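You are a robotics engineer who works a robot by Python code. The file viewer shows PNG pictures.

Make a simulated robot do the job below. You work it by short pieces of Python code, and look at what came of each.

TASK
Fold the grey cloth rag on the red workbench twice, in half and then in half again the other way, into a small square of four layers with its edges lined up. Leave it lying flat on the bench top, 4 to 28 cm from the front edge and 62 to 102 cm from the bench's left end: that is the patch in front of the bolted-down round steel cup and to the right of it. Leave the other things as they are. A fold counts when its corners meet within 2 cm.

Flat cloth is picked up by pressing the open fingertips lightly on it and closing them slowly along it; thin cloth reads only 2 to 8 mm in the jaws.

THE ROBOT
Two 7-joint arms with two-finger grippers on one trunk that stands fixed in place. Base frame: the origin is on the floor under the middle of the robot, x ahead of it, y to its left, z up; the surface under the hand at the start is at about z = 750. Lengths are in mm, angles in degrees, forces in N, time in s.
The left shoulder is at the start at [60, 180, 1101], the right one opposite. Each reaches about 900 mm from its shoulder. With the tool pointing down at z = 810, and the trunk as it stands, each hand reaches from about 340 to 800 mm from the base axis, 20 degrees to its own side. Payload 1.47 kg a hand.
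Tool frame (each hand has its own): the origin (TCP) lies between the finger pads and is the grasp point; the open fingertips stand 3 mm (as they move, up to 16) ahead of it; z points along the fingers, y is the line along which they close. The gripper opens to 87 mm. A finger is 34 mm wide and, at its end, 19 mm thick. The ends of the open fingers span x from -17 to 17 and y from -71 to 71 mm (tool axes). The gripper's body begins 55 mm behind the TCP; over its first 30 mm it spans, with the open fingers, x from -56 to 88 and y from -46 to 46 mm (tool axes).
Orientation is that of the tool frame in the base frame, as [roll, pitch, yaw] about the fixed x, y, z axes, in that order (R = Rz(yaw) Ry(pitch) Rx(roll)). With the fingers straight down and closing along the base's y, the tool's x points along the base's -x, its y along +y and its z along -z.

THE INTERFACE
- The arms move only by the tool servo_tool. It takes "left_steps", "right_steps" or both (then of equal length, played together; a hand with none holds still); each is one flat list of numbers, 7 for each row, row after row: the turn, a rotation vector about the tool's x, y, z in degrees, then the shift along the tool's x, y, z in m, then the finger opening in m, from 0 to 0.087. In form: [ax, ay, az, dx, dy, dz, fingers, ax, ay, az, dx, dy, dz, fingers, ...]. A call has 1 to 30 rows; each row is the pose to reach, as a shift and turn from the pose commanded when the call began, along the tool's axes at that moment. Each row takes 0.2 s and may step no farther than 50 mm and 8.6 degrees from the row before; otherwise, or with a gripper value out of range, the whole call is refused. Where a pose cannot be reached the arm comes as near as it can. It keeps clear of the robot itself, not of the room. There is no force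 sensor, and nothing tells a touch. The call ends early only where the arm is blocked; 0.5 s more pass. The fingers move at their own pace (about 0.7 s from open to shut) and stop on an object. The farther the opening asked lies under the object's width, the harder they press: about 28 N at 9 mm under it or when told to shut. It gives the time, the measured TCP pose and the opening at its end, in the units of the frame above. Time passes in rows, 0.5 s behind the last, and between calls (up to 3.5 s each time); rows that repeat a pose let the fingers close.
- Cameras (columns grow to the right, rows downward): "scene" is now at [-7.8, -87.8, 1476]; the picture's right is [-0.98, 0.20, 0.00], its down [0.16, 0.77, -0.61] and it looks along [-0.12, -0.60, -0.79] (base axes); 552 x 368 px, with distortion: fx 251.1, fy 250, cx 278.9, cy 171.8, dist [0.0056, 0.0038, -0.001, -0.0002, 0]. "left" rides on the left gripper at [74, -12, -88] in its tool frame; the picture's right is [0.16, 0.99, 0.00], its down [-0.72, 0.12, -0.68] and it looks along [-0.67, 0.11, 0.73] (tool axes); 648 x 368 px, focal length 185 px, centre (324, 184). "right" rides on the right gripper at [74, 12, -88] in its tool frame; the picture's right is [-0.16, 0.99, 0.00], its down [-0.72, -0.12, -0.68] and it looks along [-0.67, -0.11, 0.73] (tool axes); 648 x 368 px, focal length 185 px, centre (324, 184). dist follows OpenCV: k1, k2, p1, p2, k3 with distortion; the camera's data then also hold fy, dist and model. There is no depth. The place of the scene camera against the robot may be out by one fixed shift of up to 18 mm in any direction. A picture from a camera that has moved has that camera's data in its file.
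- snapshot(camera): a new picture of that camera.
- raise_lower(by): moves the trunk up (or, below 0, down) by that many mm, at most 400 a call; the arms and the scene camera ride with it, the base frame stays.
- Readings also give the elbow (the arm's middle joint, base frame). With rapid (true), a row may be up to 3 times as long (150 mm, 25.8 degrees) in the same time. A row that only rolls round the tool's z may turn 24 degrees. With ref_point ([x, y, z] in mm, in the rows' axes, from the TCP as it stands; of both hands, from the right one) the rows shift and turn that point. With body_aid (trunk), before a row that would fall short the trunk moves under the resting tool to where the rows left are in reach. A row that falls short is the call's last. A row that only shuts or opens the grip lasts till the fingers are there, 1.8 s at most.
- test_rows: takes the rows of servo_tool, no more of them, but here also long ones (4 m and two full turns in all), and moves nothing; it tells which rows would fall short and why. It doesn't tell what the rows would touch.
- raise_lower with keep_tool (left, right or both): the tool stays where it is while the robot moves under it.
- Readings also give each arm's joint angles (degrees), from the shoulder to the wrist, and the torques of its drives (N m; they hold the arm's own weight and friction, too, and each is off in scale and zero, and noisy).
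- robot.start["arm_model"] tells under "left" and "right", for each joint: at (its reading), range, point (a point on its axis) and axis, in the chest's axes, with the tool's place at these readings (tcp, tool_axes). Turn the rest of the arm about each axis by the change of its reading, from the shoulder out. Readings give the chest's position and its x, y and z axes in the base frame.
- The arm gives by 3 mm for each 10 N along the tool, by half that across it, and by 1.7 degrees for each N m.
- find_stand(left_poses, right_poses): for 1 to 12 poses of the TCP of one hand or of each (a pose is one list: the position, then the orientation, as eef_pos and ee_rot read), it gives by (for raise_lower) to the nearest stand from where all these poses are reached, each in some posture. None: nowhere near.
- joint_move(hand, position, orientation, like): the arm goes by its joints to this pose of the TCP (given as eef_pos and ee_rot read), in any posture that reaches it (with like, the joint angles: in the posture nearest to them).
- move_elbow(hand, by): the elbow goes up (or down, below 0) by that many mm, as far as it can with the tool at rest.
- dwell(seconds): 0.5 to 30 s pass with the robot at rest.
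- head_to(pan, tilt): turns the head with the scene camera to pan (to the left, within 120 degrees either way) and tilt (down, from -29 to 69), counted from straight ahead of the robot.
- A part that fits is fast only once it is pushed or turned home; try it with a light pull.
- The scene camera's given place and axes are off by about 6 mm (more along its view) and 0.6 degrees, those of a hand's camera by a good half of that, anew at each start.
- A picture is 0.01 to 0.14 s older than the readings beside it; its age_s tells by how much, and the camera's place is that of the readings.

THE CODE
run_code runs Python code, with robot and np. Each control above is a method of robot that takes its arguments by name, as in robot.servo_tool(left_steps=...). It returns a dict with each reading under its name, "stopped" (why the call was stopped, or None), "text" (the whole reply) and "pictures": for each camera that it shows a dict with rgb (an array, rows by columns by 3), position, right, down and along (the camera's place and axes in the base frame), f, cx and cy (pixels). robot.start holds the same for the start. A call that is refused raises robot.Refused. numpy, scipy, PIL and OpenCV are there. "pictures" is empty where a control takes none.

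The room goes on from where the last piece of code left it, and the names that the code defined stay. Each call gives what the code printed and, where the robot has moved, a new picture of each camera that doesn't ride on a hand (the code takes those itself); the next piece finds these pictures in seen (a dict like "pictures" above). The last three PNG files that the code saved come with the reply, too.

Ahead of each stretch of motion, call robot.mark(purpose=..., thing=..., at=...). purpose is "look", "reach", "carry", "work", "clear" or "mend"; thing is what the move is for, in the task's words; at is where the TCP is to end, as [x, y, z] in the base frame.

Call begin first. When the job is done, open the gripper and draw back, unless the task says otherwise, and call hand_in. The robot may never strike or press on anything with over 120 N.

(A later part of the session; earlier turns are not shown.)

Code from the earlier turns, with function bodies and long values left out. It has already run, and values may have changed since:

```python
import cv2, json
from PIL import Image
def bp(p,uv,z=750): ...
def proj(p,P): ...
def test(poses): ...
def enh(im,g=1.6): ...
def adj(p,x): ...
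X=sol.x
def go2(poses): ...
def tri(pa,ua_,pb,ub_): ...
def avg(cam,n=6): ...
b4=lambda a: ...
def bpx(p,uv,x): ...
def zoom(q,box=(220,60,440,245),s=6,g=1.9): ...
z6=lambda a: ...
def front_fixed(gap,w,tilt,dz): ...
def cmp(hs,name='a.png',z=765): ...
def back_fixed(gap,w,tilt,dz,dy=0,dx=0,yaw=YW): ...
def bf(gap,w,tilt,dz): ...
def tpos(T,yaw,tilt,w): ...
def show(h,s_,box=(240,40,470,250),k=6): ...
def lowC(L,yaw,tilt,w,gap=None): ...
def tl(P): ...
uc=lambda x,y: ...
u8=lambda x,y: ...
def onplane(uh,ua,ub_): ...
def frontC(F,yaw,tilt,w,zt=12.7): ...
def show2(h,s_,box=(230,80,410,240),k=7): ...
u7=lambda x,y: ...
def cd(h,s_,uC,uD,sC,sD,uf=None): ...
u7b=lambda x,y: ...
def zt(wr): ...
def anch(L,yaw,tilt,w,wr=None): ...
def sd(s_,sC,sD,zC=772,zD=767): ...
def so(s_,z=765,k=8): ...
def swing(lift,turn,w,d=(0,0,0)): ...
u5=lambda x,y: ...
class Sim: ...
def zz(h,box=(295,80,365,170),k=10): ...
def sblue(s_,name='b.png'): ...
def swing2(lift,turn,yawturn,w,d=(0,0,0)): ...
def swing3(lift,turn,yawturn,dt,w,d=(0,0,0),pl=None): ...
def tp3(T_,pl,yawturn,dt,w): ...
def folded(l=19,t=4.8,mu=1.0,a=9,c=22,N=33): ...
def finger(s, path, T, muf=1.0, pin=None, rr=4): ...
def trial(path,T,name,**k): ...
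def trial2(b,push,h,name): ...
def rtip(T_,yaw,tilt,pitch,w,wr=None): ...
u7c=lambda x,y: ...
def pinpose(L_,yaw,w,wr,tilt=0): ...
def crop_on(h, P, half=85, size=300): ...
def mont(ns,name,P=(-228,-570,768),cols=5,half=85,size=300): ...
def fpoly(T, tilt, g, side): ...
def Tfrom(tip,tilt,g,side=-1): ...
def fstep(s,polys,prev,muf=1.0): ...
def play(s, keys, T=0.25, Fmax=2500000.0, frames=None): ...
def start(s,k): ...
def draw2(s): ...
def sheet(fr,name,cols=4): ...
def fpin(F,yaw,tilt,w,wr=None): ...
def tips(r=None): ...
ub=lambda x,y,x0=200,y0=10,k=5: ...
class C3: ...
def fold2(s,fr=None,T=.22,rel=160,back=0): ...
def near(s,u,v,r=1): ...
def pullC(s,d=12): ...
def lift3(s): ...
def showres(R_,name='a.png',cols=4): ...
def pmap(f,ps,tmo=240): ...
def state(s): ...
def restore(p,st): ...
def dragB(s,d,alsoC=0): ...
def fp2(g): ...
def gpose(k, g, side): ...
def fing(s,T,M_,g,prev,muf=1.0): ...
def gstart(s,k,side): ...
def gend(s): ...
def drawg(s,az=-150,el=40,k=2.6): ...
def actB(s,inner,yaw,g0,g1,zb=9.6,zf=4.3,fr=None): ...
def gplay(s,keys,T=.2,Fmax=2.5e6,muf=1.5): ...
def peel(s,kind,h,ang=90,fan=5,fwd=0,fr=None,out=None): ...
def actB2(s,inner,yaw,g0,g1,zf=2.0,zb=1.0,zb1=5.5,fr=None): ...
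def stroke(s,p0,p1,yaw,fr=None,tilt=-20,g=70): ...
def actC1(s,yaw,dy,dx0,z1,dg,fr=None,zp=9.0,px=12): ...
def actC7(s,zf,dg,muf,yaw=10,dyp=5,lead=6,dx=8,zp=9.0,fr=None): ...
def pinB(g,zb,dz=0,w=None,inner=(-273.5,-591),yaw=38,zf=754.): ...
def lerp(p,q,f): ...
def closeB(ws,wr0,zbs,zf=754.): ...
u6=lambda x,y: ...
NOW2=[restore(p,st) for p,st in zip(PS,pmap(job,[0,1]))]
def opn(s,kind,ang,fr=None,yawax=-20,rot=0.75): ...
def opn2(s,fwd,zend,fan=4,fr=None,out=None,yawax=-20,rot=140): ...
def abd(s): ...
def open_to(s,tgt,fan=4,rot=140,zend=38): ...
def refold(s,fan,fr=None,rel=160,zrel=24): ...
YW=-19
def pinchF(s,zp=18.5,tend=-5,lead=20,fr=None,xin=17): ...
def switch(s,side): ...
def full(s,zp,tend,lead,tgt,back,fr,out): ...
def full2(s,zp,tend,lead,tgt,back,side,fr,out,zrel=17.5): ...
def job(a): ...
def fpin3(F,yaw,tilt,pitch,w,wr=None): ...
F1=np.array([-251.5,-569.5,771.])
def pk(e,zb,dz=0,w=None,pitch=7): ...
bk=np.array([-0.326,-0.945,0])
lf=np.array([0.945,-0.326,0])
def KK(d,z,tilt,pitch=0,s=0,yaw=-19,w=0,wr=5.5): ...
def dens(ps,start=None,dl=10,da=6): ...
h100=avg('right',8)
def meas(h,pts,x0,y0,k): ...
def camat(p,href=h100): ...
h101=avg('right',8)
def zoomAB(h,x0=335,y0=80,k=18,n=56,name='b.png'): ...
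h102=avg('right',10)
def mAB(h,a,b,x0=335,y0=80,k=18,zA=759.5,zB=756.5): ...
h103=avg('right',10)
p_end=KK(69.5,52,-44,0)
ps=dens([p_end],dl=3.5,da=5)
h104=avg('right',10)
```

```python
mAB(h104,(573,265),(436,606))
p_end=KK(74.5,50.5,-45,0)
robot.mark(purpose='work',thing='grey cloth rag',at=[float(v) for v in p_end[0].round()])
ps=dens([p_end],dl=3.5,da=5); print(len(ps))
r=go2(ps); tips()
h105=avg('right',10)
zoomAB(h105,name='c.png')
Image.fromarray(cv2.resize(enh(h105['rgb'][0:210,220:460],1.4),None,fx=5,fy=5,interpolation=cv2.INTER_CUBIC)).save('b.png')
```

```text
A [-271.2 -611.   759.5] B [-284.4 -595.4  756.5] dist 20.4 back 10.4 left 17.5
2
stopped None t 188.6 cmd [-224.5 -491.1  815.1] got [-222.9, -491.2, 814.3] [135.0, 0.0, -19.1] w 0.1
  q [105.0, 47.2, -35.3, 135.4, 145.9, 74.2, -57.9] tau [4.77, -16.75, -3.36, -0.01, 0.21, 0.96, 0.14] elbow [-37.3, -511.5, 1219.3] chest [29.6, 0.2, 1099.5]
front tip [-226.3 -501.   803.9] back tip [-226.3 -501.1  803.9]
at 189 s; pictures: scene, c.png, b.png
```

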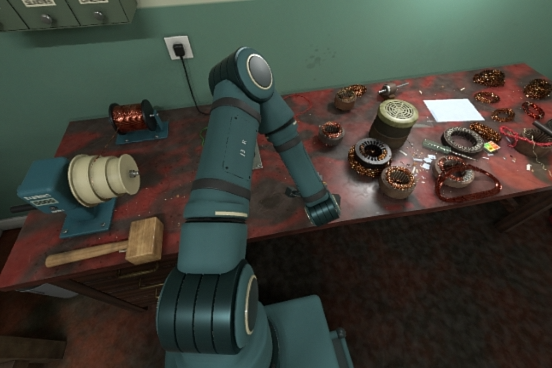

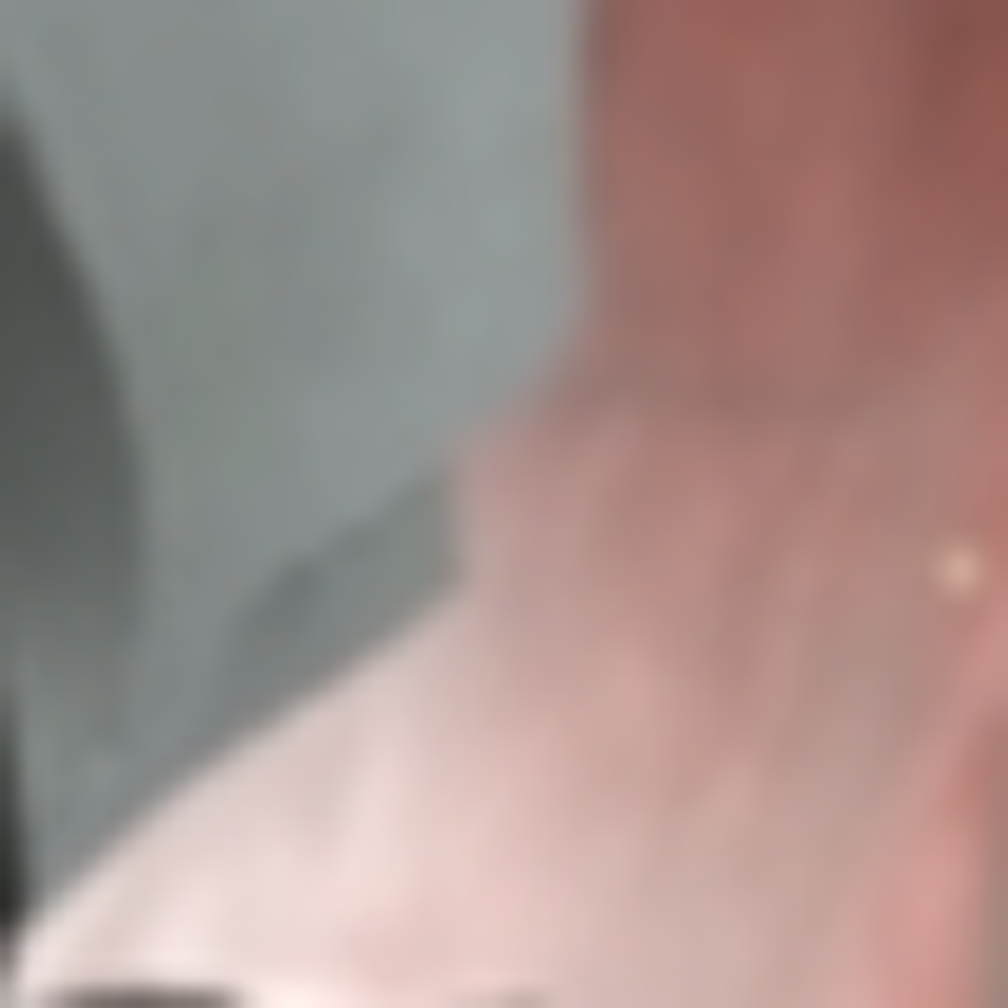

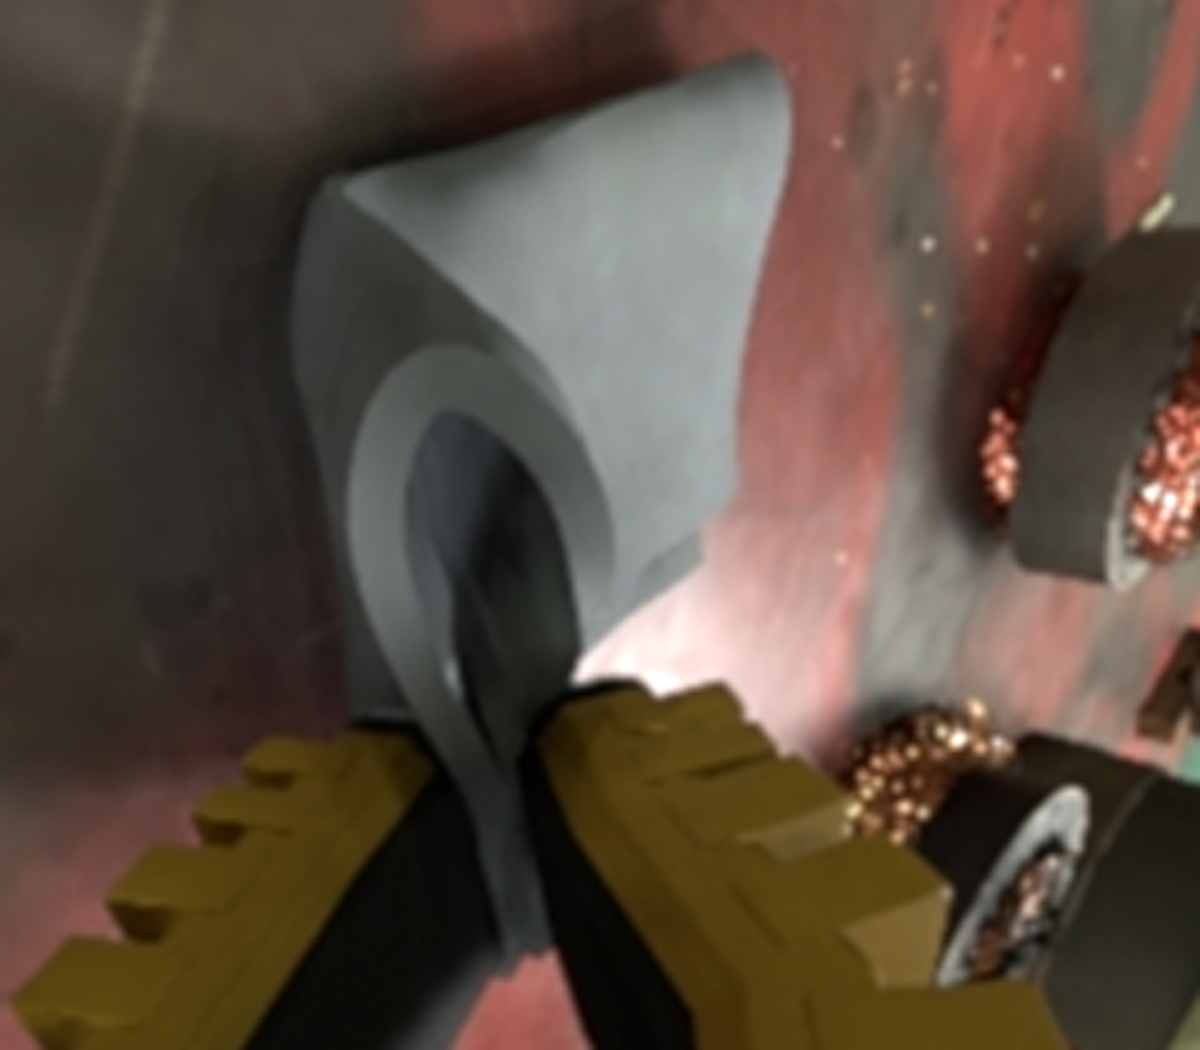

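```python
for zA in (757.5,759.5,762): mAB(h105,(594,322),(470,590),zA=zA)
# chroma view for sharper corners
def chroma(h,x0=335,y0=80,k=18,n=56):
    im=h['rgb'][y0:y0+n,x0:x0+n].astype(float)
    c=(im[...,0]-im[...,1])/(im.sum(-1)/3+10)
    c=cv2.resize(c,None,fx=k,fy=k,interpolation=cv2.INTER_CUBIC)
    return np.clip((c+0.1)/0.4*255,0,255).astype(np.uint8)
Image.fromarray(chroma(h105)).save('c.png')
```

```text
A [-277.  -611.5  757.5] B [-285.  -595.9  756.5] dist 17.5 back 12.1 left 12.6
A [-274.8 -609.1  759.5] B [-285.  -595.9  756.5] dist 16.7 back 9.2 left 13.9
A [-272.2 -606.2  762. ] B [-285.  -595.9  756.5] dist 16.4 back 5.6 left 15.4
at 189 s; pictures: c.png
```

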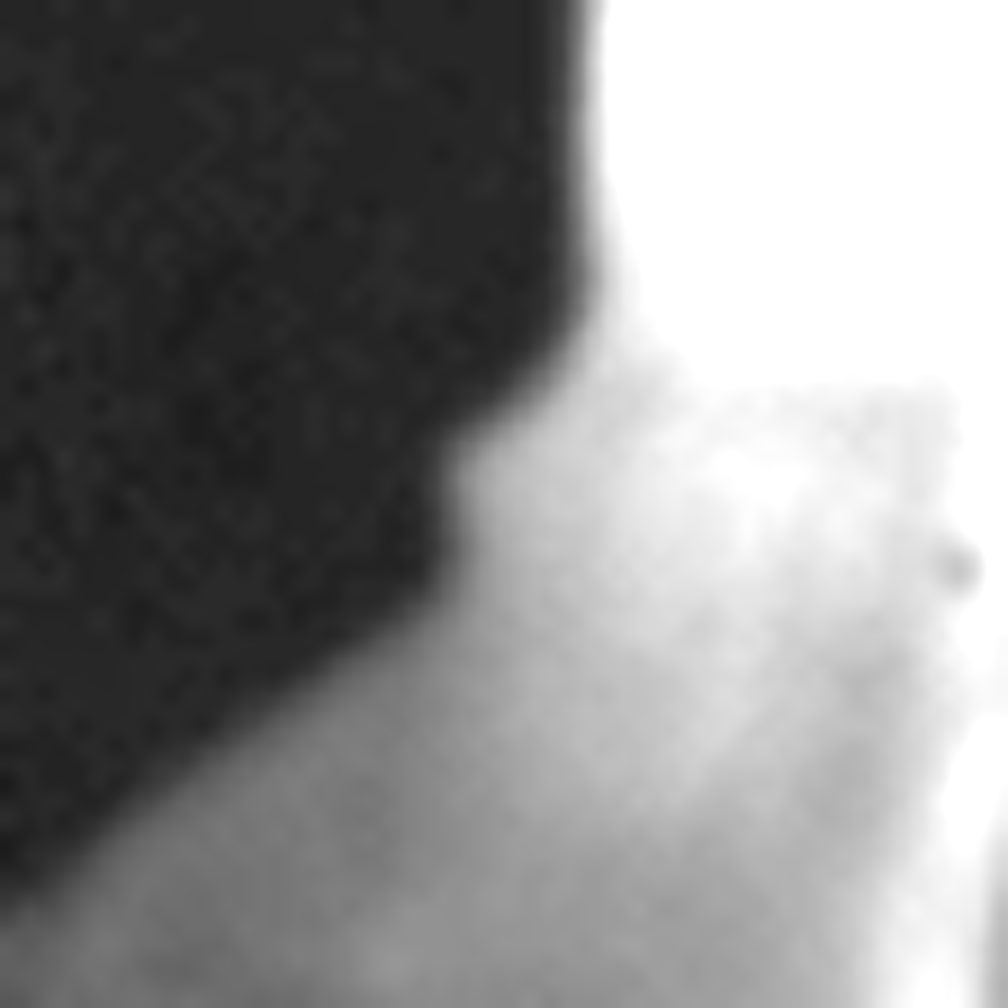

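```python
print(len(NOW2),type(NOW2[0]))
for s_ in NOW2:
    try: print(s_.rep(),{k:v.round(1) for k,v in s_.cor().items()}, s_.mu,s_.mut,s_.n)
    except Exception as e: print(e)
```

```text
2 <class 'C3'>
A-B(11,-22)=24.9 D-C(1,-24)=23.6 C-B(4,17)=17.1 D-A(-6,15)=16.6 top 42 {'B': array([-282.1, -592.4,    2.8]), 'A': array([-270.9, -614.7,    6.8]), 'D': array([-277. , -599.3,   13.7]), 'C': array([-278.5, -575.8,   18.9])} 1.0 0.4 169
A-B(8,-22)=23.7 D-C(2,-24)=24.1 C-B(4,16)=16.7 D-A(-1,15)=14.6 top 45 {'B': array([-282.5, -592.4,    2.8]), 'A': array([-274.7, -614.7,    6.3]), 'D': array([-276.1, -600.2,   14. ]), 'C': array([-278.3, -576.2,   19.1])} 1.0 0.4 169
at 189 s; pictures: none, as the robot has not moved
```

```python
import copy,time
bk2=bk[:2].copy(); bk3=bk.copy(); lf3=lf.copy(); lf2=lf[:2].copy()
def KK(d,z,tilt,pitch=0,s=0,yaw=-19,w=0,wr=5.5):
    F=F1-d*bk3+s*lf3; F=np.array([F[0],F[1],751.5+z])
    return fpin3(F,yaw,tilt,pitch,w,wr)
def mAB(h,a,b,x0=335,y0=80,k=18,zA=759.5,zB=756.5):
    H=adj(h,X); A_=bp(H,[ub(*a,x0,y0,k)],zA)[0]; B_=bp(H,[ub(*b,x0,y0,k)],zB)[0]; d=A_-B_
    print('A',A_.round(1),'B',B_.round(1),'dist %.1f back %.1f left %.1f'%(np.linalg.norm(d[:2]),d@bk3,d@lf3)); return A_,B_
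bk=bk2
def abrep(s):
    c=s.cor(); d=(c['A']-c['B'])[:2]; return '%.1f(b%.0f l%.0f) B%s'%(np.linalg.norm(d),d@bk2,d@lf2,c['B'][:2].round(0))
def job(a):
    s=copy.deepcopy(NOW2[a[0]]); fr=[]; out=[str(a)]; F=pinchF(s,19,-4,a[1],fr); out.append(' F %s '%F.round(1)+abrep(s))
    K=lambda d,z,t,sh=0,g=5:(*(F-d*bk+sh),z,YW,t,g); pl=lambda ks,T=.17:gplay(s,ks,T,Fmax=1.5e6)
    pl([K(3,42,-10),K(22,62,-20)]); out.append(' 22 '+abrep(s)); pl([K(43,61,-31),K(55,57,-38)]); out.append(' 55 '+abrep(s)); d=55
    while abd(s)>16.8 and d<110:
        d+=2.5; pl([K(d,57-(d-55)*.33,max(-45,-38-(d-55)*.4))],.06); out.append(' %.1f '%d+abrep(s))
    fr.append(drawg(s,-190,10)); fr.append(drawg(s,-100,30))
    dd={k:v for k,v in s.__dict__.items() if k in('x','v','h','eg','gk','side','g_','Fg','hf','prev')}
    return out,fr,dd,F
t0=time.time(); R_=pmap(job,[(0,17),(1,17)],900); print(time.time()-t0)
showres([(r[0],r[1]) for r in R_]); OPEN=R_
```

```text
15.321531534194946
(0, 17)
 F [-256.9 -565.2] 24.9(b18 l18) B[-282. -593.]
 22 24.8(b17 l18) B[-282. -593.]
 55 24.7(b17 l18) B[-282. -593.]
 57.5 24.7(b17 l18) B[-282. -593.]
 60.0 24.7(b17 l18) B[-282. -593.]
 62.5 24.7(b17 l18) B[-282. -593.]
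 65.0 24.7(b17 l18) B[-282. -593.]
 67.5 24.7(b17 l18) B[-282. -593.]
 70.0 24.7(b17 l18) B[-282. -593.]
 72.5 24.7(b17 l18) B[-282. -593.]
 75.0 24.6(b17 l18) B[-282. -593.]
 77.5 24.1(b17 l17) B[-282. -593.]
 80.0 22.3(b15 l16) B[-282. -593.]
 82.5 19.3(b13 l14) B[-282. -593.]
 85.0 15.7(b11 l11) B[-282. -593.]
(1, 17)
 F [-256.6 -565.7] 12.9(b-6 l12) B[-282. -592.]
 22 22.9(b18 l14) B[-282. -592.]
 55 22.7(b17 l15) B[-283. -595.]
 57.5 22.6(b17 l15) B[-283. -595.]
 60.0 22.6(b17 l15) B[-283. -595.]
 62.5 22.6(b17 l15) B[-283. -595.]
 65.0 22.6(b17 l15) B[-283. -595.]
 67.5 22.6(b17 l15) B[-283. -595.]
 70.0 22.5(b17 l15) B[-283. -595.]
 72.5 22.5(b17 l15) B[-283. -595.]
 75.0 22.5(b17 l15) B[-283. -595.]
 77.5 22.4(b17 l15) B[-283. -595.]
 80.0 22.4(b17 l15) B[-283. -595.]
 82.5 22.3(b17 l15) B[-283. -595.]
 85.0 22.3(b17 l15) B[-283. -595.]
 87.5 22.2(b17 l15) B[-283. -595.]
 90.0 22.0(b16 l15) B[-282. -595.]
 92.5 21.9(b16 l15) B[-282. -595.]
 95.0 21.8(b16 l15) B[-281. -594.]
 97.5 21.8(b16 l15) B[-280. -592.]
 100.0 21.8(b16 l15) B[-280. -590.]
 102.5 21.8(b16 l15) B[-279. -588.]
 105.0 21.8(b16 l15) B[-278. -586.]
 107.5 21.8(b16 l15) B[-277. -585.]
 110.0 21.8(b16 l15) B[-276. -583.]
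at 189 s; pictures: a.png
```

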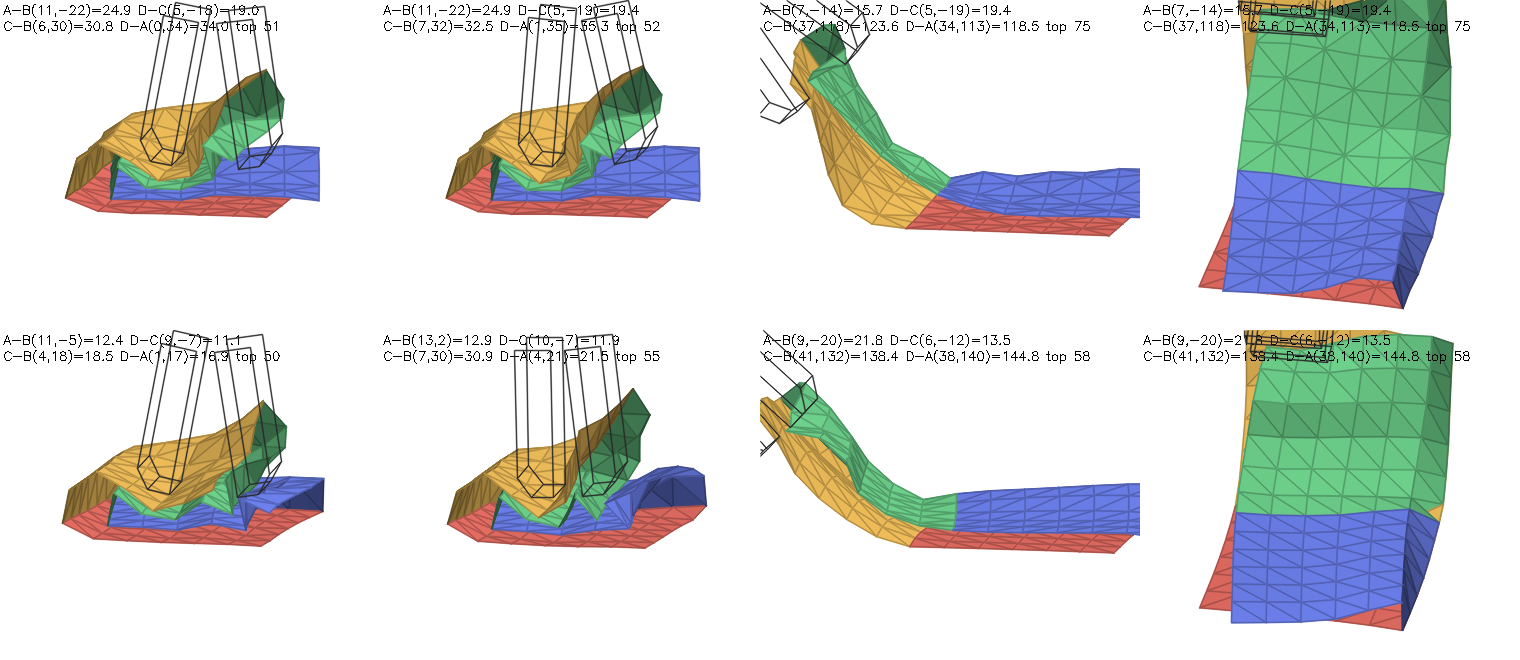

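```python
def job(a):
    s=copy.deepcopy(NOW2[a[0]]); fr=[]; out=[str(a)]; F=pinchF(s,a[3],-4,a[1],None,xin=a[2])
    K=lambda d,z,t,sh=0,g=5:(*(F-d*bk+sh),z,YW,t,g); pl=lambda ks,T=.17:gplay(s,ks,T,Fmax=1.5e6)
    o=' F %s g %.1f '%(F.round(1),s.g_)+abrep(s)
    pl([K(3,42,-10),K(22,62,-20)]); o+=' |22 '+abrep(s); pl([K(43,61,-31),K(55,57,-38)]); o+=' |55 '+abrep(s); d=55
    while abd(s)>17.3 and d<105:
        d+=1.5; pl([K(d,57-(d-55)*.33,max(-45,-38-(d-55)*.4))],.04)
    pl([K(d,57-(d-55)*.33,max(-45,-38-(d-55)*.4))],.1)
    o+=' |%.1f g %.1f '%(d,s.g_)+abrep(s)+' '+s.rep().split()[1]; out.append(o)
    fr.append(drawg(s,-190,10,k=1.8))
    dd={k:v for k,v in s.__dict__.items() if k in('x','v','h','eg','gk','side','g_','Fg','hf','prev')}
    return out,fr,dd,F,a,d
t0=time.time(); R_=pmap(job,[(m,l,xi,zp) for m in (0,1) for l in (15,18,21) for xi in (17,22) for zp in (18.5,)],900); print(time.time()-t0)
showres([(r[0],r[1]) for r in R_]); OPEN=R_
```

```text
105.93104982376099
(0, 15, 17, 18.5)
 F [-257.6 -567.1] g 14.3 24.7(b17 l17) B[-282. -593.] |22 24.7(b17 l18) B[-282. -593.] |55 24.6(b17 l18) B[-282. -593.] |89.5 g 22.7 13.6(b10 l9) B[-282. -594.] D-C(4,-18)=18.6
(0, 15, 22, 18.5)
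 F [-252.8 -568.7] g 18.4 24.8(b18 l18) B[-282. -593.] |22 24.8(b17 l18) B[-282. -593.] |55 24.7(b17 l18) B[-282. -593.] |89.5 g 23.9 14.5(b10 l10) B[-282. -594.] D-C(4,-18)=18.8
(0, 18, 17, 18.5)
 F [-256.6 -564.3] g 20.4 24.8(b18 l17) B[-282. -593.] |22 24.6(b17 l17) B[-282. -593.] |55 24.7(b17 l17) B[-282. -593.] |77.5 g 14.9 13.9(b10 l10) B[-281. -593.] D-C(5,-20)=21.0
(0, 18, 22, 18.5)
 F [-251.8 -565.9] g 22.7 24.7(b18 l17) B[-282. -593.] |22 24.5(b17 l17) B[-282. -593.] |55 24.6(b17 l17) B[-282. -593.] |77.5 g 15.2 14.2(b10 l10) B[-282. -593.] D-C(5,-21)=21.4
(0, 21, 17, 18.5)
 F [-255.6 -561.4] g 16.2 24.7(b18 l17) B[-282. -593.] |22 24.3(b17 l17) B[-282. -593.] |55 24.4(b17 l17) B[-282. -594.] |67.0 g 15.8 14.8(b11 l10) B[-282. -594.] D-C(5,-20)=20.3
(0, 21, 22, 18.5)
 F [-250.9 -563.1] g 15.2 16.0(b-7 l14) B[-282. -593.] |22 22.0(b17 l14) B[-282. -593.] |55 21.9(b16 l15) B[-282. -594.] |65.5 g 15.5 15.7(b12 l10) B[-282. -594.] D-C(3,-15)=15.8
(1, 15, 17, 18.5)
 F [-257.3 -567.6] g 10.4 21.8(b17 l14) B[-282. -592.] |22 23.4(b18 l15) B[-282. -592.] |55 23.0(b18 l15) B[-283. -594.] |100.0 g 9.3 14.2(b10 l10) B[-282. -595.] D-C(9,-6)=10.9
(1, 15, 22, 18.5)
 F [-252.6 -569.2] g 9.2 12.0(b-5 l11) B[-282. -592.] |22 23.0(b18 l14) B[-283. -592.] |55 22.7(b17 l15) B[-283. -594.] |97.0 g 10.3 14.6(b11 l10) B[-283. -596.] D-C(9,-5)=10.4
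(1, 18, 17, 18.5)
 F [-256.3 -564.7] g 15.8 11.7(b-3 l11) B[-282. -592.] |22 21.4(b17 l12) B[-283. -594.] |55 21.1(b17 l13) B[-284. -596.] |67.0 g 9.4 15.7(b12 l10) B[-284. -597.] D-C(4,-14)=14.4
(1, 18, 22, 18.5)
 F [-251.6 -566.3] g 16.8 11.4(b-2 l11) B[-282. -592.] |22 22.1(b18 l13) B[-283. -593.] |55 21.5(b17 l13) B[-283. -595.] |70.0 g 8.6 15.2(b12 l10) B[-284. -597.] D-C(4,-14)=14.4
(1, 21, 17, 18.5)
 F [-255.3 -561.9] g 13.5 12.6(b-6 l11) B[-283. -592.] |22 21.5(b17 l13) B[-284. -595.] |55 19.5(b15 l13) B[-284. -597.] |58.0 g 13.1 14.3(b11 l9) B[-284. -598.] D-C(3,-14)=14.1
(1, 21, 22, 18.5)
 F [-250.6 -563.5] g 13.8 13.0(b-8 l10) B[-283. -592.] |22 20.8(b17 l12) B[-283. -594.] |55 18.5(b15 l11) B[-284. -596.] |56.5 g 13.8 14.8(b12 l9) B[-284. -596.] D-C(3,-16)=16.6
at 189 s; pictures: a.png
```

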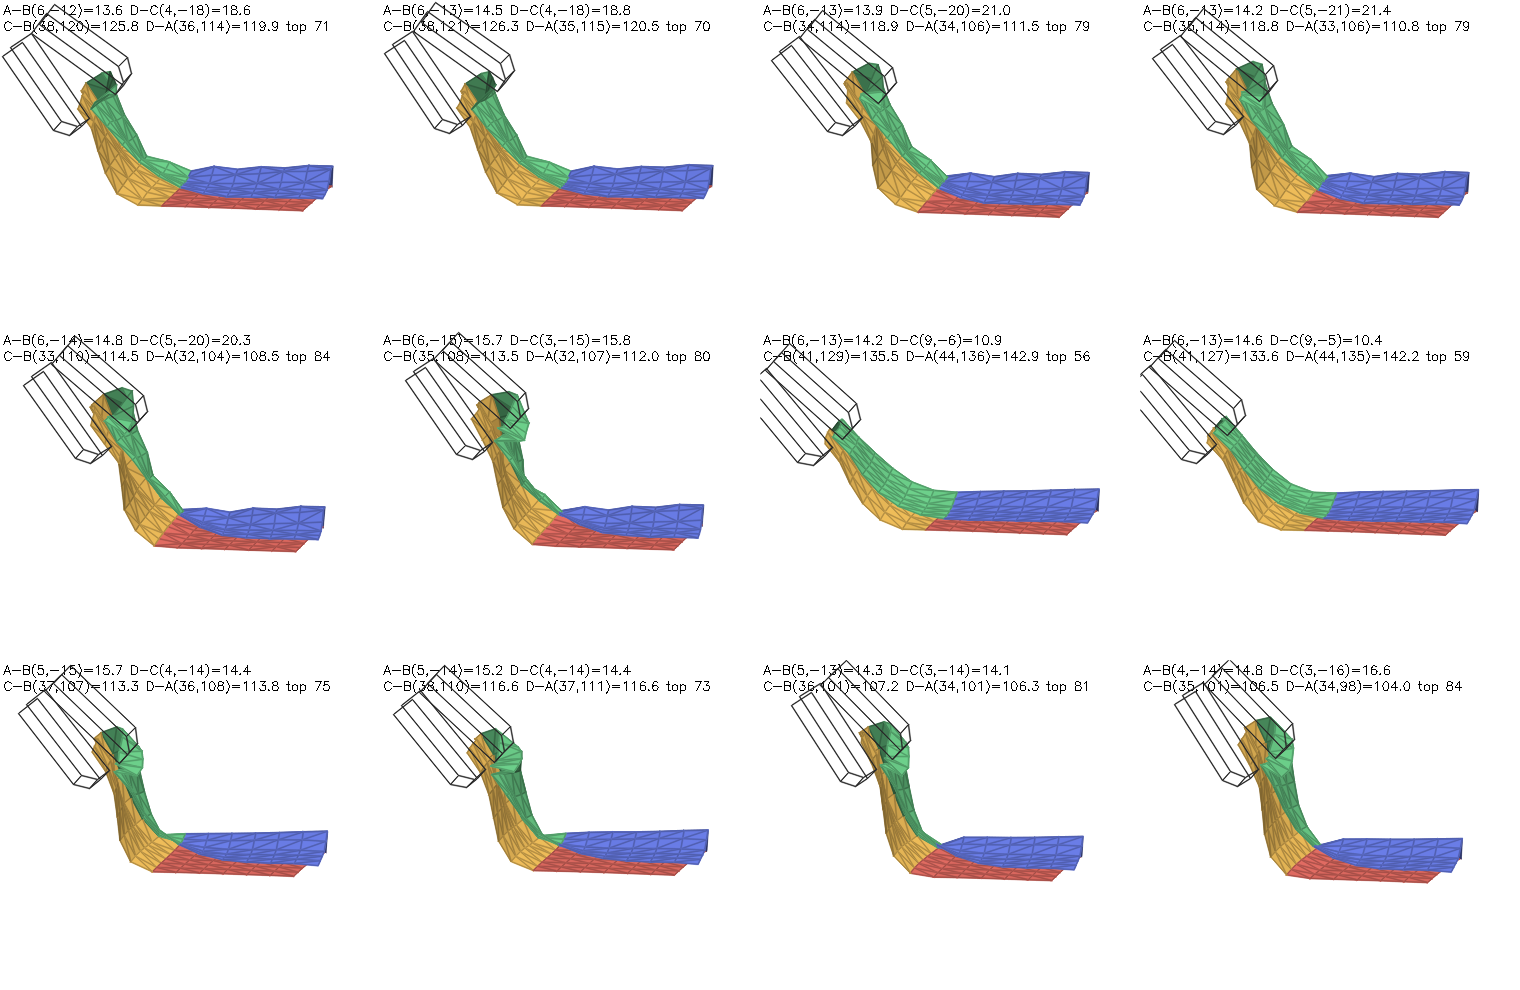

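```python
def getopen(i):
    out,fr,dd,F,a,d=OPEN[i]; s=copy.deepcopy(NOW2[a[0]]); s.__dict__.update(copy.deepcopy(dd))
    if hasattr(s,'ci'): del s.ci
    s.it=0
    return s,F
def maxd(s):
    c=s.cor(); P=np.array([c[k] for k in 'ABCD']); D_=P[:,None]-P[None]
    return 'max %.1f 3D %.1f'%(np.linalg.norm(D_[...,:2],axis=-1).max(),np.linalg.norm(D_,axis=-1).max())
def job(a):
    i,back,side,zrel,tl=a
    s,F=getopen(i); fr=[]; out=[str(a)]
    K=lambda d,z,t,sh=0,g=5:(*(F-d*bk+sh),z,YW,t,g); pl=lambda ks,T=.17:gplay(s,ks,T,Fmax=1.5e6)
    sh2=side*lf2
    pl([K(45,60,-30),K(18,62,0),K(-5,52,tl,sh2)]); out.append(' up '+s.rep())
    pl([K(-back-3,34,tl+15,sh2),K(-back,zrel,tl,sh2)]); out.append(' down '+s.rep()); fr.append(drawg(s,-190,10))
    pl([K(-back,zrel,12,sh2,22),K(-back,zrel,7,sh2,36),K(-back,zrel,4,sh2,56)],.15); fr.append(drawg(s,-190,10)); out.append(' pinned '+s.rep())
    pl([K(-back,zrel+6,4,sh2,56),K(-back,zrel+30,4,sh2,56)],.13); gend(s)
    out.append(' end '+s.rep()+' '+maxd(s)); fr.append(s.draw()); st=state(copy.deepcopy(s))
    c=s.cor(); actC7(s,19.5,np.linalg.norm((c['C']-c['D'])[:2])-5,1.5,yaw=-5); out.append(' dragC '+s.rep()+' '+maxd(s)); fr.append(s.draw()); return out,fr,st
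t0=time.time(); R2=pmap(job,[(i,b,3,17.5,25) for i in (9,8,5,3) for b in (15,)],900); print(time.time()-t0)
showres([(r[0],r[1]) for r in R2])
```

```text
46.406399726867676
(9, 15, 3, 17.5, 25)
 up A-B(6,-15)=15.7 D-C(9,1)=8.7 C-B(11,24)=26.5 D-A(14,39)=42.0 top 72
 down A-B(5,-14)=15.2 D-C(9,1)=9.3 C-B(8,15)=17.0 D-A(12,30)=32.7 top 48
 pinned A-B(5,-15)=15.5 D-C(7,-16)=17.3 C-B(6,6)=8.3 D-A(8,5)=8.9 top 44
 end A-B(5,-15)=15.6 D-C(5,-18)=18.3 C-B(8,4)=9.4 D-A(8,1)=8.6 top 45 max 19.3 3D 22.6
 dragC A-B(4,-15)=15.5 D-C(4,-17)=17.7 C-B(9,4)=9.5 D-A(9,1)=8.6 top 45 max 19.1 3D 22.5
(8, 15, 3, 17.5, 25)
 up A-B(6,-15)=16.3 D-C(8,1)=8.2 C-B(12,23)=26.0 D-A(14,39)=41.8 top 75
 down A-B(5,-16)=16.5 D-C(10,1)=9.7 C-B(6,13)=14.4 D-A(10,29)=31.2 top 48
 pinned A-B(5,-16)=16.4 D-C(7,-17)=18.4 C-B(6,5)=8.1 D-A(8,3)=8.8 top 47
 end A-B(5,-16)=16.4 D-C(6,-18)=18.7 C-B(8,4)=9.3 D-A(9,1)=9.0 top 46 max 20.0 3D 23.0
 dragC A-B(4,-16)=16.3 D-C(4,-17)=17.8 C-B(9,3)=9.4 D-A(9,1)=8.8 top 46 max 19.4 3D 22.6
(5, 15, 3, 17.5, 25)
 up A-B(6,-15)=15.8 D-C(7,-3)=8.2 C-B(9,22)=24.0 D-A(11,33)=35.0 top 74
 down A-B(6,-14)=14.7 D-C(9,-1)=9.3 C-B(5,14)=14.9 D-A(9,27)=28.4 top 49
 pinned A-B(6,-15)=15.6 D-C(2,-9)=9.0 C-B(6,12)=13.1 D-A(2,18)=17.7 top 48
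 end A-B(5,-14)=15.2 D-C(8,-27)=28.0 C-B(3,13)=13.5 D-A(6,0)=5.6 top 45 max 28.0 3D 29.7
 dragC A-B(4,-14)=14.9 D-C(5,-18)=19.0 C-B(5,6)=8.1 D-A(6,2)=5.9 top 43 max 20.2 3D 23.2
(3, 15, 3, 17.5, 25)
 up A-B(5,-13)=13.9 D-C(10,-6)=11.4 C-B(6,21)=21.5 D-A(10,28)=29.4 top 80
 down A-B(4,-13)=13.2 D-C(11,-6)=12.1 C-B(1,8)=8.4 D-A(8,16)=17.5 top 49
 pinned A-B(3,-12)=12.9 D-C(2,-21)=20.8 C-B(1,3)=3.0 D-A(0,-6)=5.5 top 47
 end A-B(4,-13)=13.1 D-C(3,-22)=22.3 C-B(3,4)=5.1 D-A(2,-5)=5.7 top 46 max 22.3 3D 23.0
 dragC A-B(2,-12)=12.7 D-C(4,-26)=26.5 C-B(2,12)=12.5 D-A(4,-1)=3.8 top 45 max 26.5 3D 27.2
at 189 s; pictures: a.png
```

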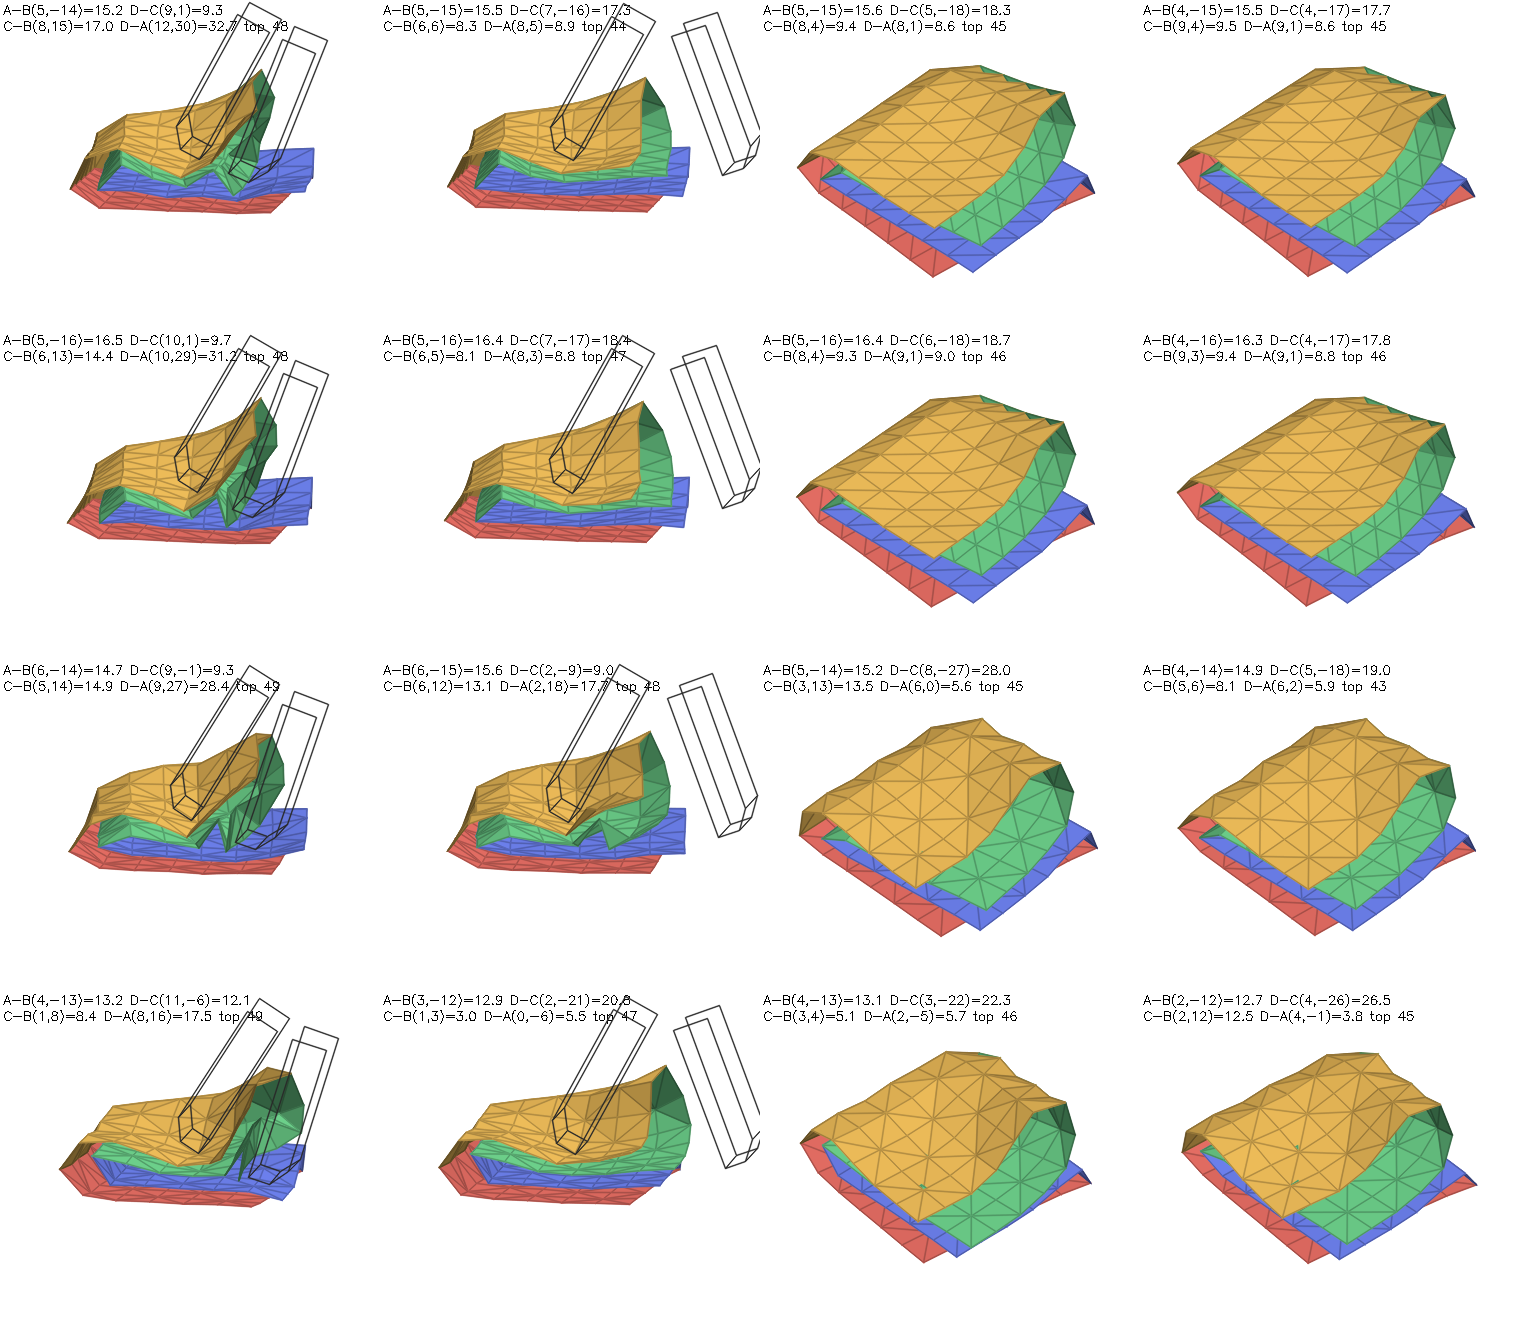

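```python
p_end=KK(-5,52,25,0,1)
ps=dens([KK(45,60,-30),KK(18,62,0),p_end],dl=9,da=6); print(len(ps))
t=test(ps+dens([KK(-19.5,34,40,0,1),KK(-16.5,17.5,25,0,1)],start=p_end))
if 'every row' in t['text']:
    robot.mark(purpose='work',thing='grey cloth rag',at=[float(v) for v in p_end[0].round()])
    r=go2(ps); tips()
    h106=avg('right',10); s106=avg('scene',6)
    show2(h106,s106,(200,0,440,210),5)
```

```text
14
every row is in reach
stopped None t 191.8 cmd [-255.3 -583.5  815.9] got [-255.9, -582.8, 815.8] [-154.9, 0.0, -18.8] w 0.1
  q [98.5, 57.7, -48.8, 75.6, 44.6, 74.8, 45.9] tau [5.32, -23.81, -5.21, -3.21, -0.75, 0.44, 0.11] elbow [-16.0, -531.9, 1154.1] chest [29.5, 0.0, 1099.5]
front tip [-253.9 -576.8  802.5] back tip [-253.9 -576.9  802.5]
at 193 s; pictures: scene, b.png, c.png
```

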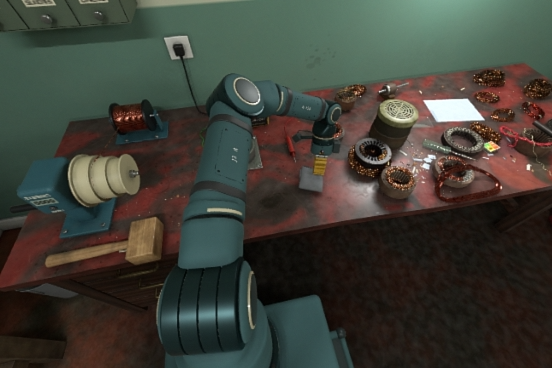

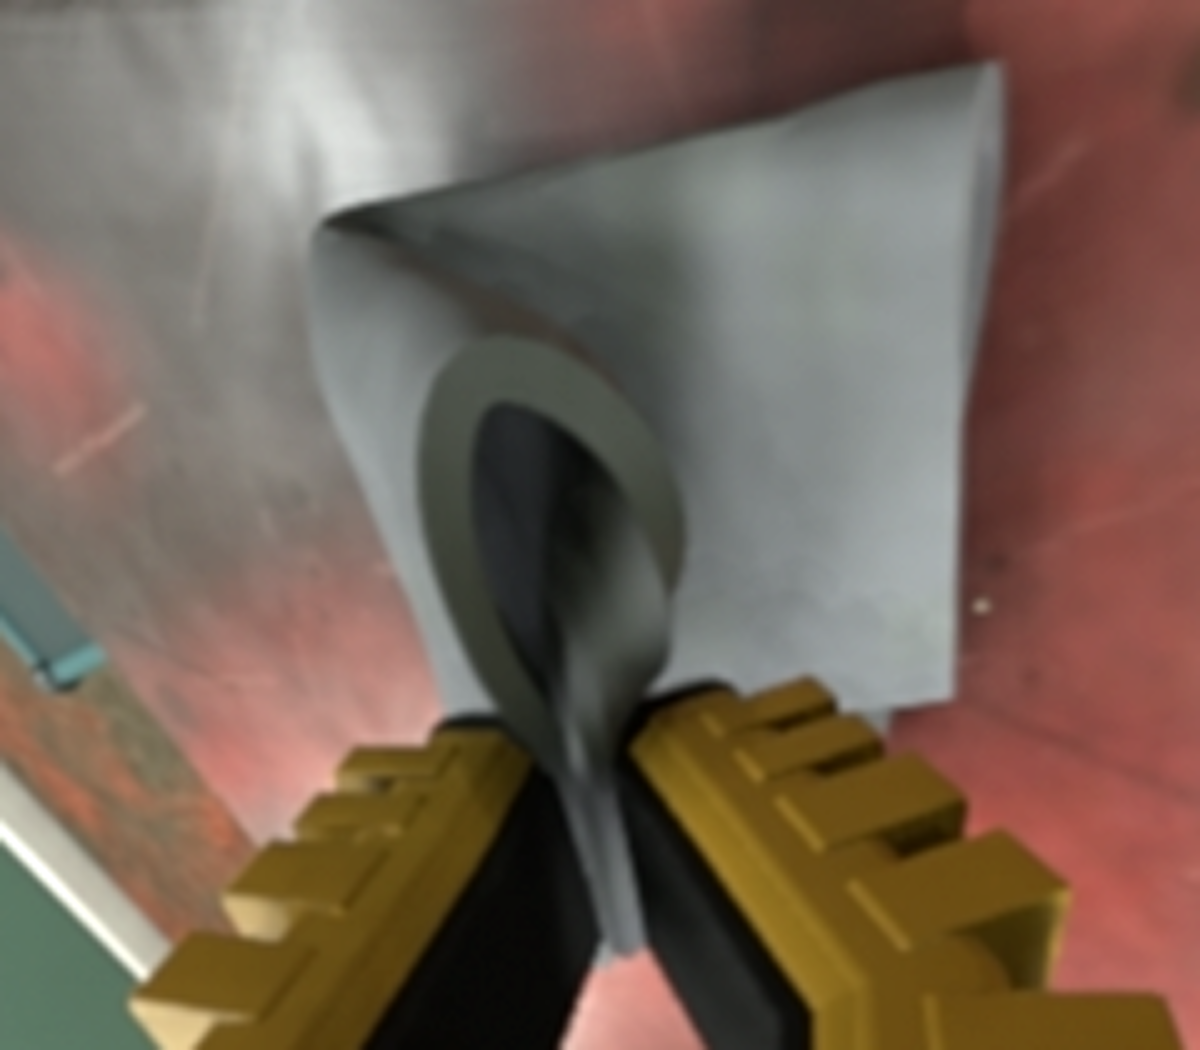

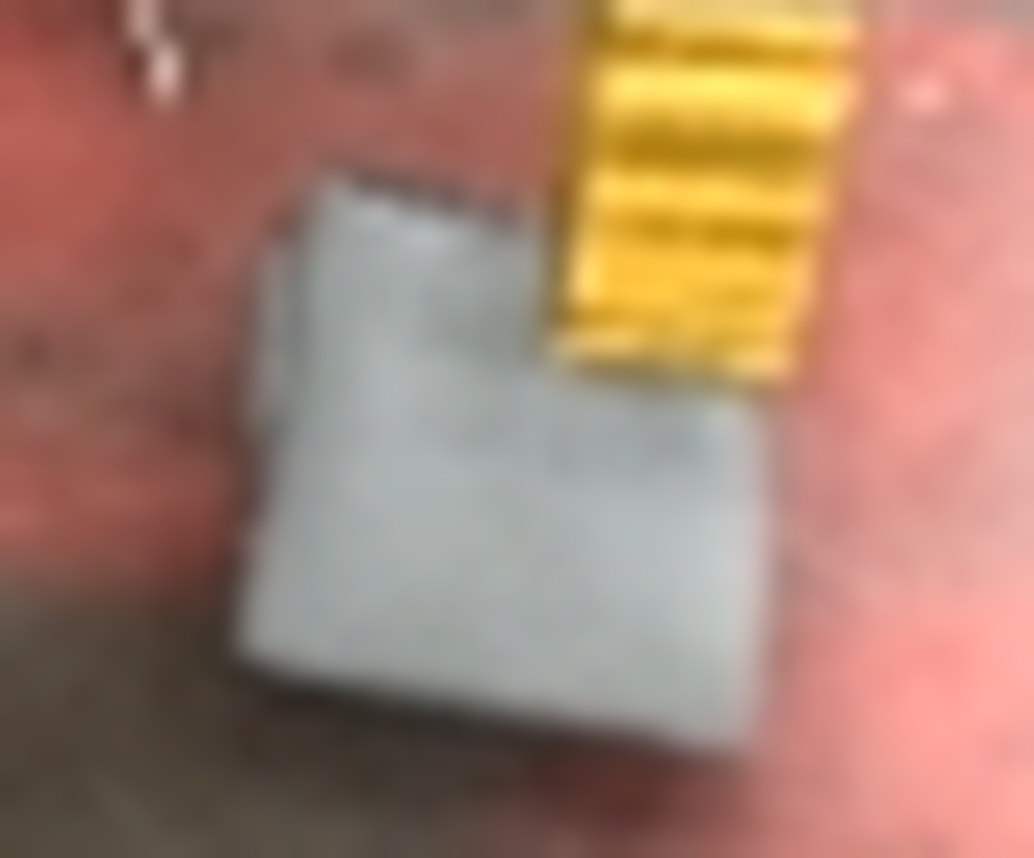

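```python
H6=adj(h106,X); H5=adj(h105,X)
for z in (757.5,759.5,762): print('A',bp(H6,[ub(953,697,200,0,5)],z)[0].round(1))
print('Bedge',bp(H6,[ub(890,712,200,0,5),ub(887,735,200,0,5)],756.5).round(1))
print('tri A',tri(H6,ub(953,697,200,0,5),H5,ub(594,322,335,80,18)))
print('B proj',(proj(H6,np.array([[-285,-595.9,756.5],[-283.7,-592,756.5]]))-[200,0]+.5)*5)
print('back-left',bp(H6,[ub(1002,64,200,0,5)],760).round(1),'apex',bp(H6,[ub(315,225,200,0,5)],762).round(1))
im=h106['rgb'][115:165,355:410]
Image.fromarray(cv2.resize(enh(im,1.4),None,fx=18,fy=18,interpolation=cv2.INTER_CUBIC)).save('b.png')
```

```text
A [-275.3 -606.9  757.5]
A [-274.2 -607.6  759.5]
A [-272.9 -608.3  762. ]
Bedge [[-276.2 -596.5  756.5]
 [-280.2 -594.8  756.5]]
tri A (array([-273.71, -607.89,  760.56]), np.float64(0.022069347249902716))
B proj [[902.36 758.31]
 [877.56 755.76]]
back-left [[-206.2 -629.4  760. ]] apex [[-181.  -543.1  762. ]]
at 193 s; pictures: b.png
```

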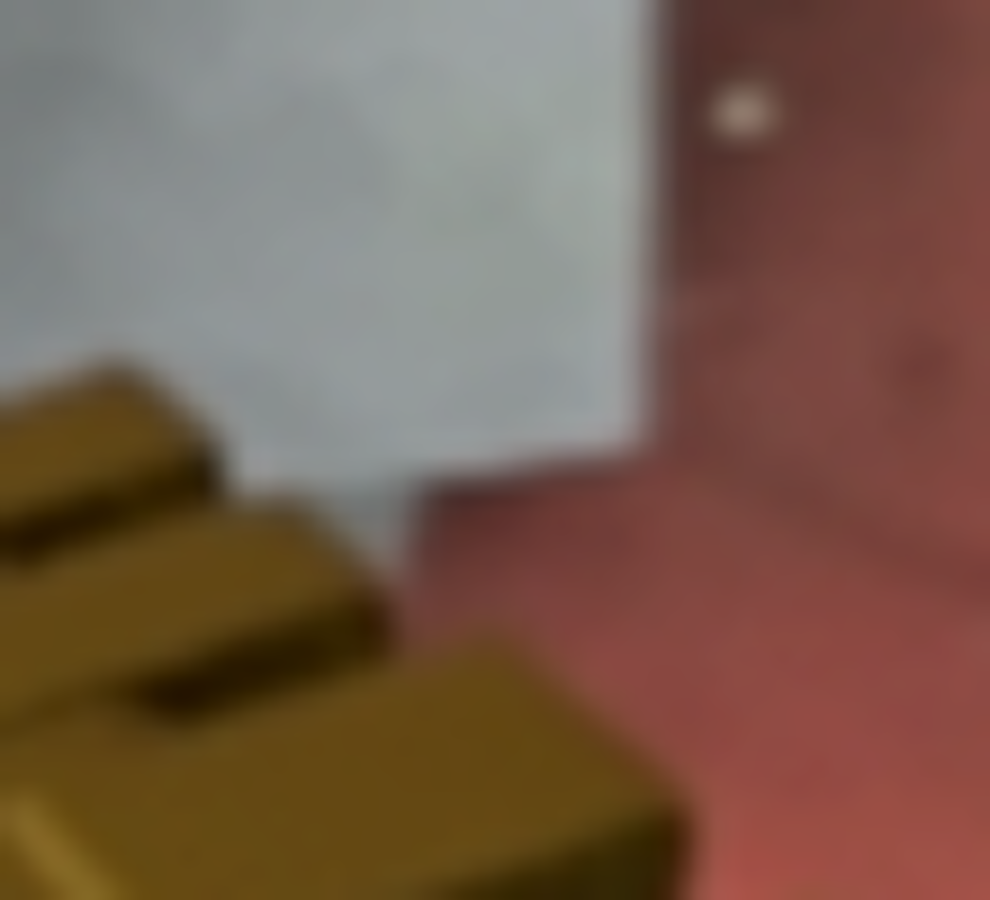

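```python
p_end=KK(-16,17.5,25,0,0)
ps=dens([KK(-18.5,34,38,0,0),p_end],dl=6,da=4); print(len(ps))
robot.mark(purpose='work',thing='grey cloth rag',at=[float(v) for v in p_end[0].round()])
r=go2(ps); tips()
h107=avg('right',10); s107=avg('scene',6)
show2(h107,s107,(200,0,440,210),5)
```

```text
9
stopped None t 195.6 cmd [-259.8 -593.6  781.4] got [-259.2, -592.8, 781.2] [-155.1, 0.1, -19.1] w 0.1
  q [100.5, 62.3, -46.6, 69.8, 45.8, 74.4, 48.5] tau [4.81, -24.32, -5.35, -3.21, -0.82, 0.46, 0.2] elbow [-28.0, -535.2, 1124.8] chest [29.6, 0.2, 1099.5]
front tip [-257.2 -586.9  767.9] back tip [-257.2 -587.   767.8]
at 196 s; pictures: scene, b.png, c.png
```

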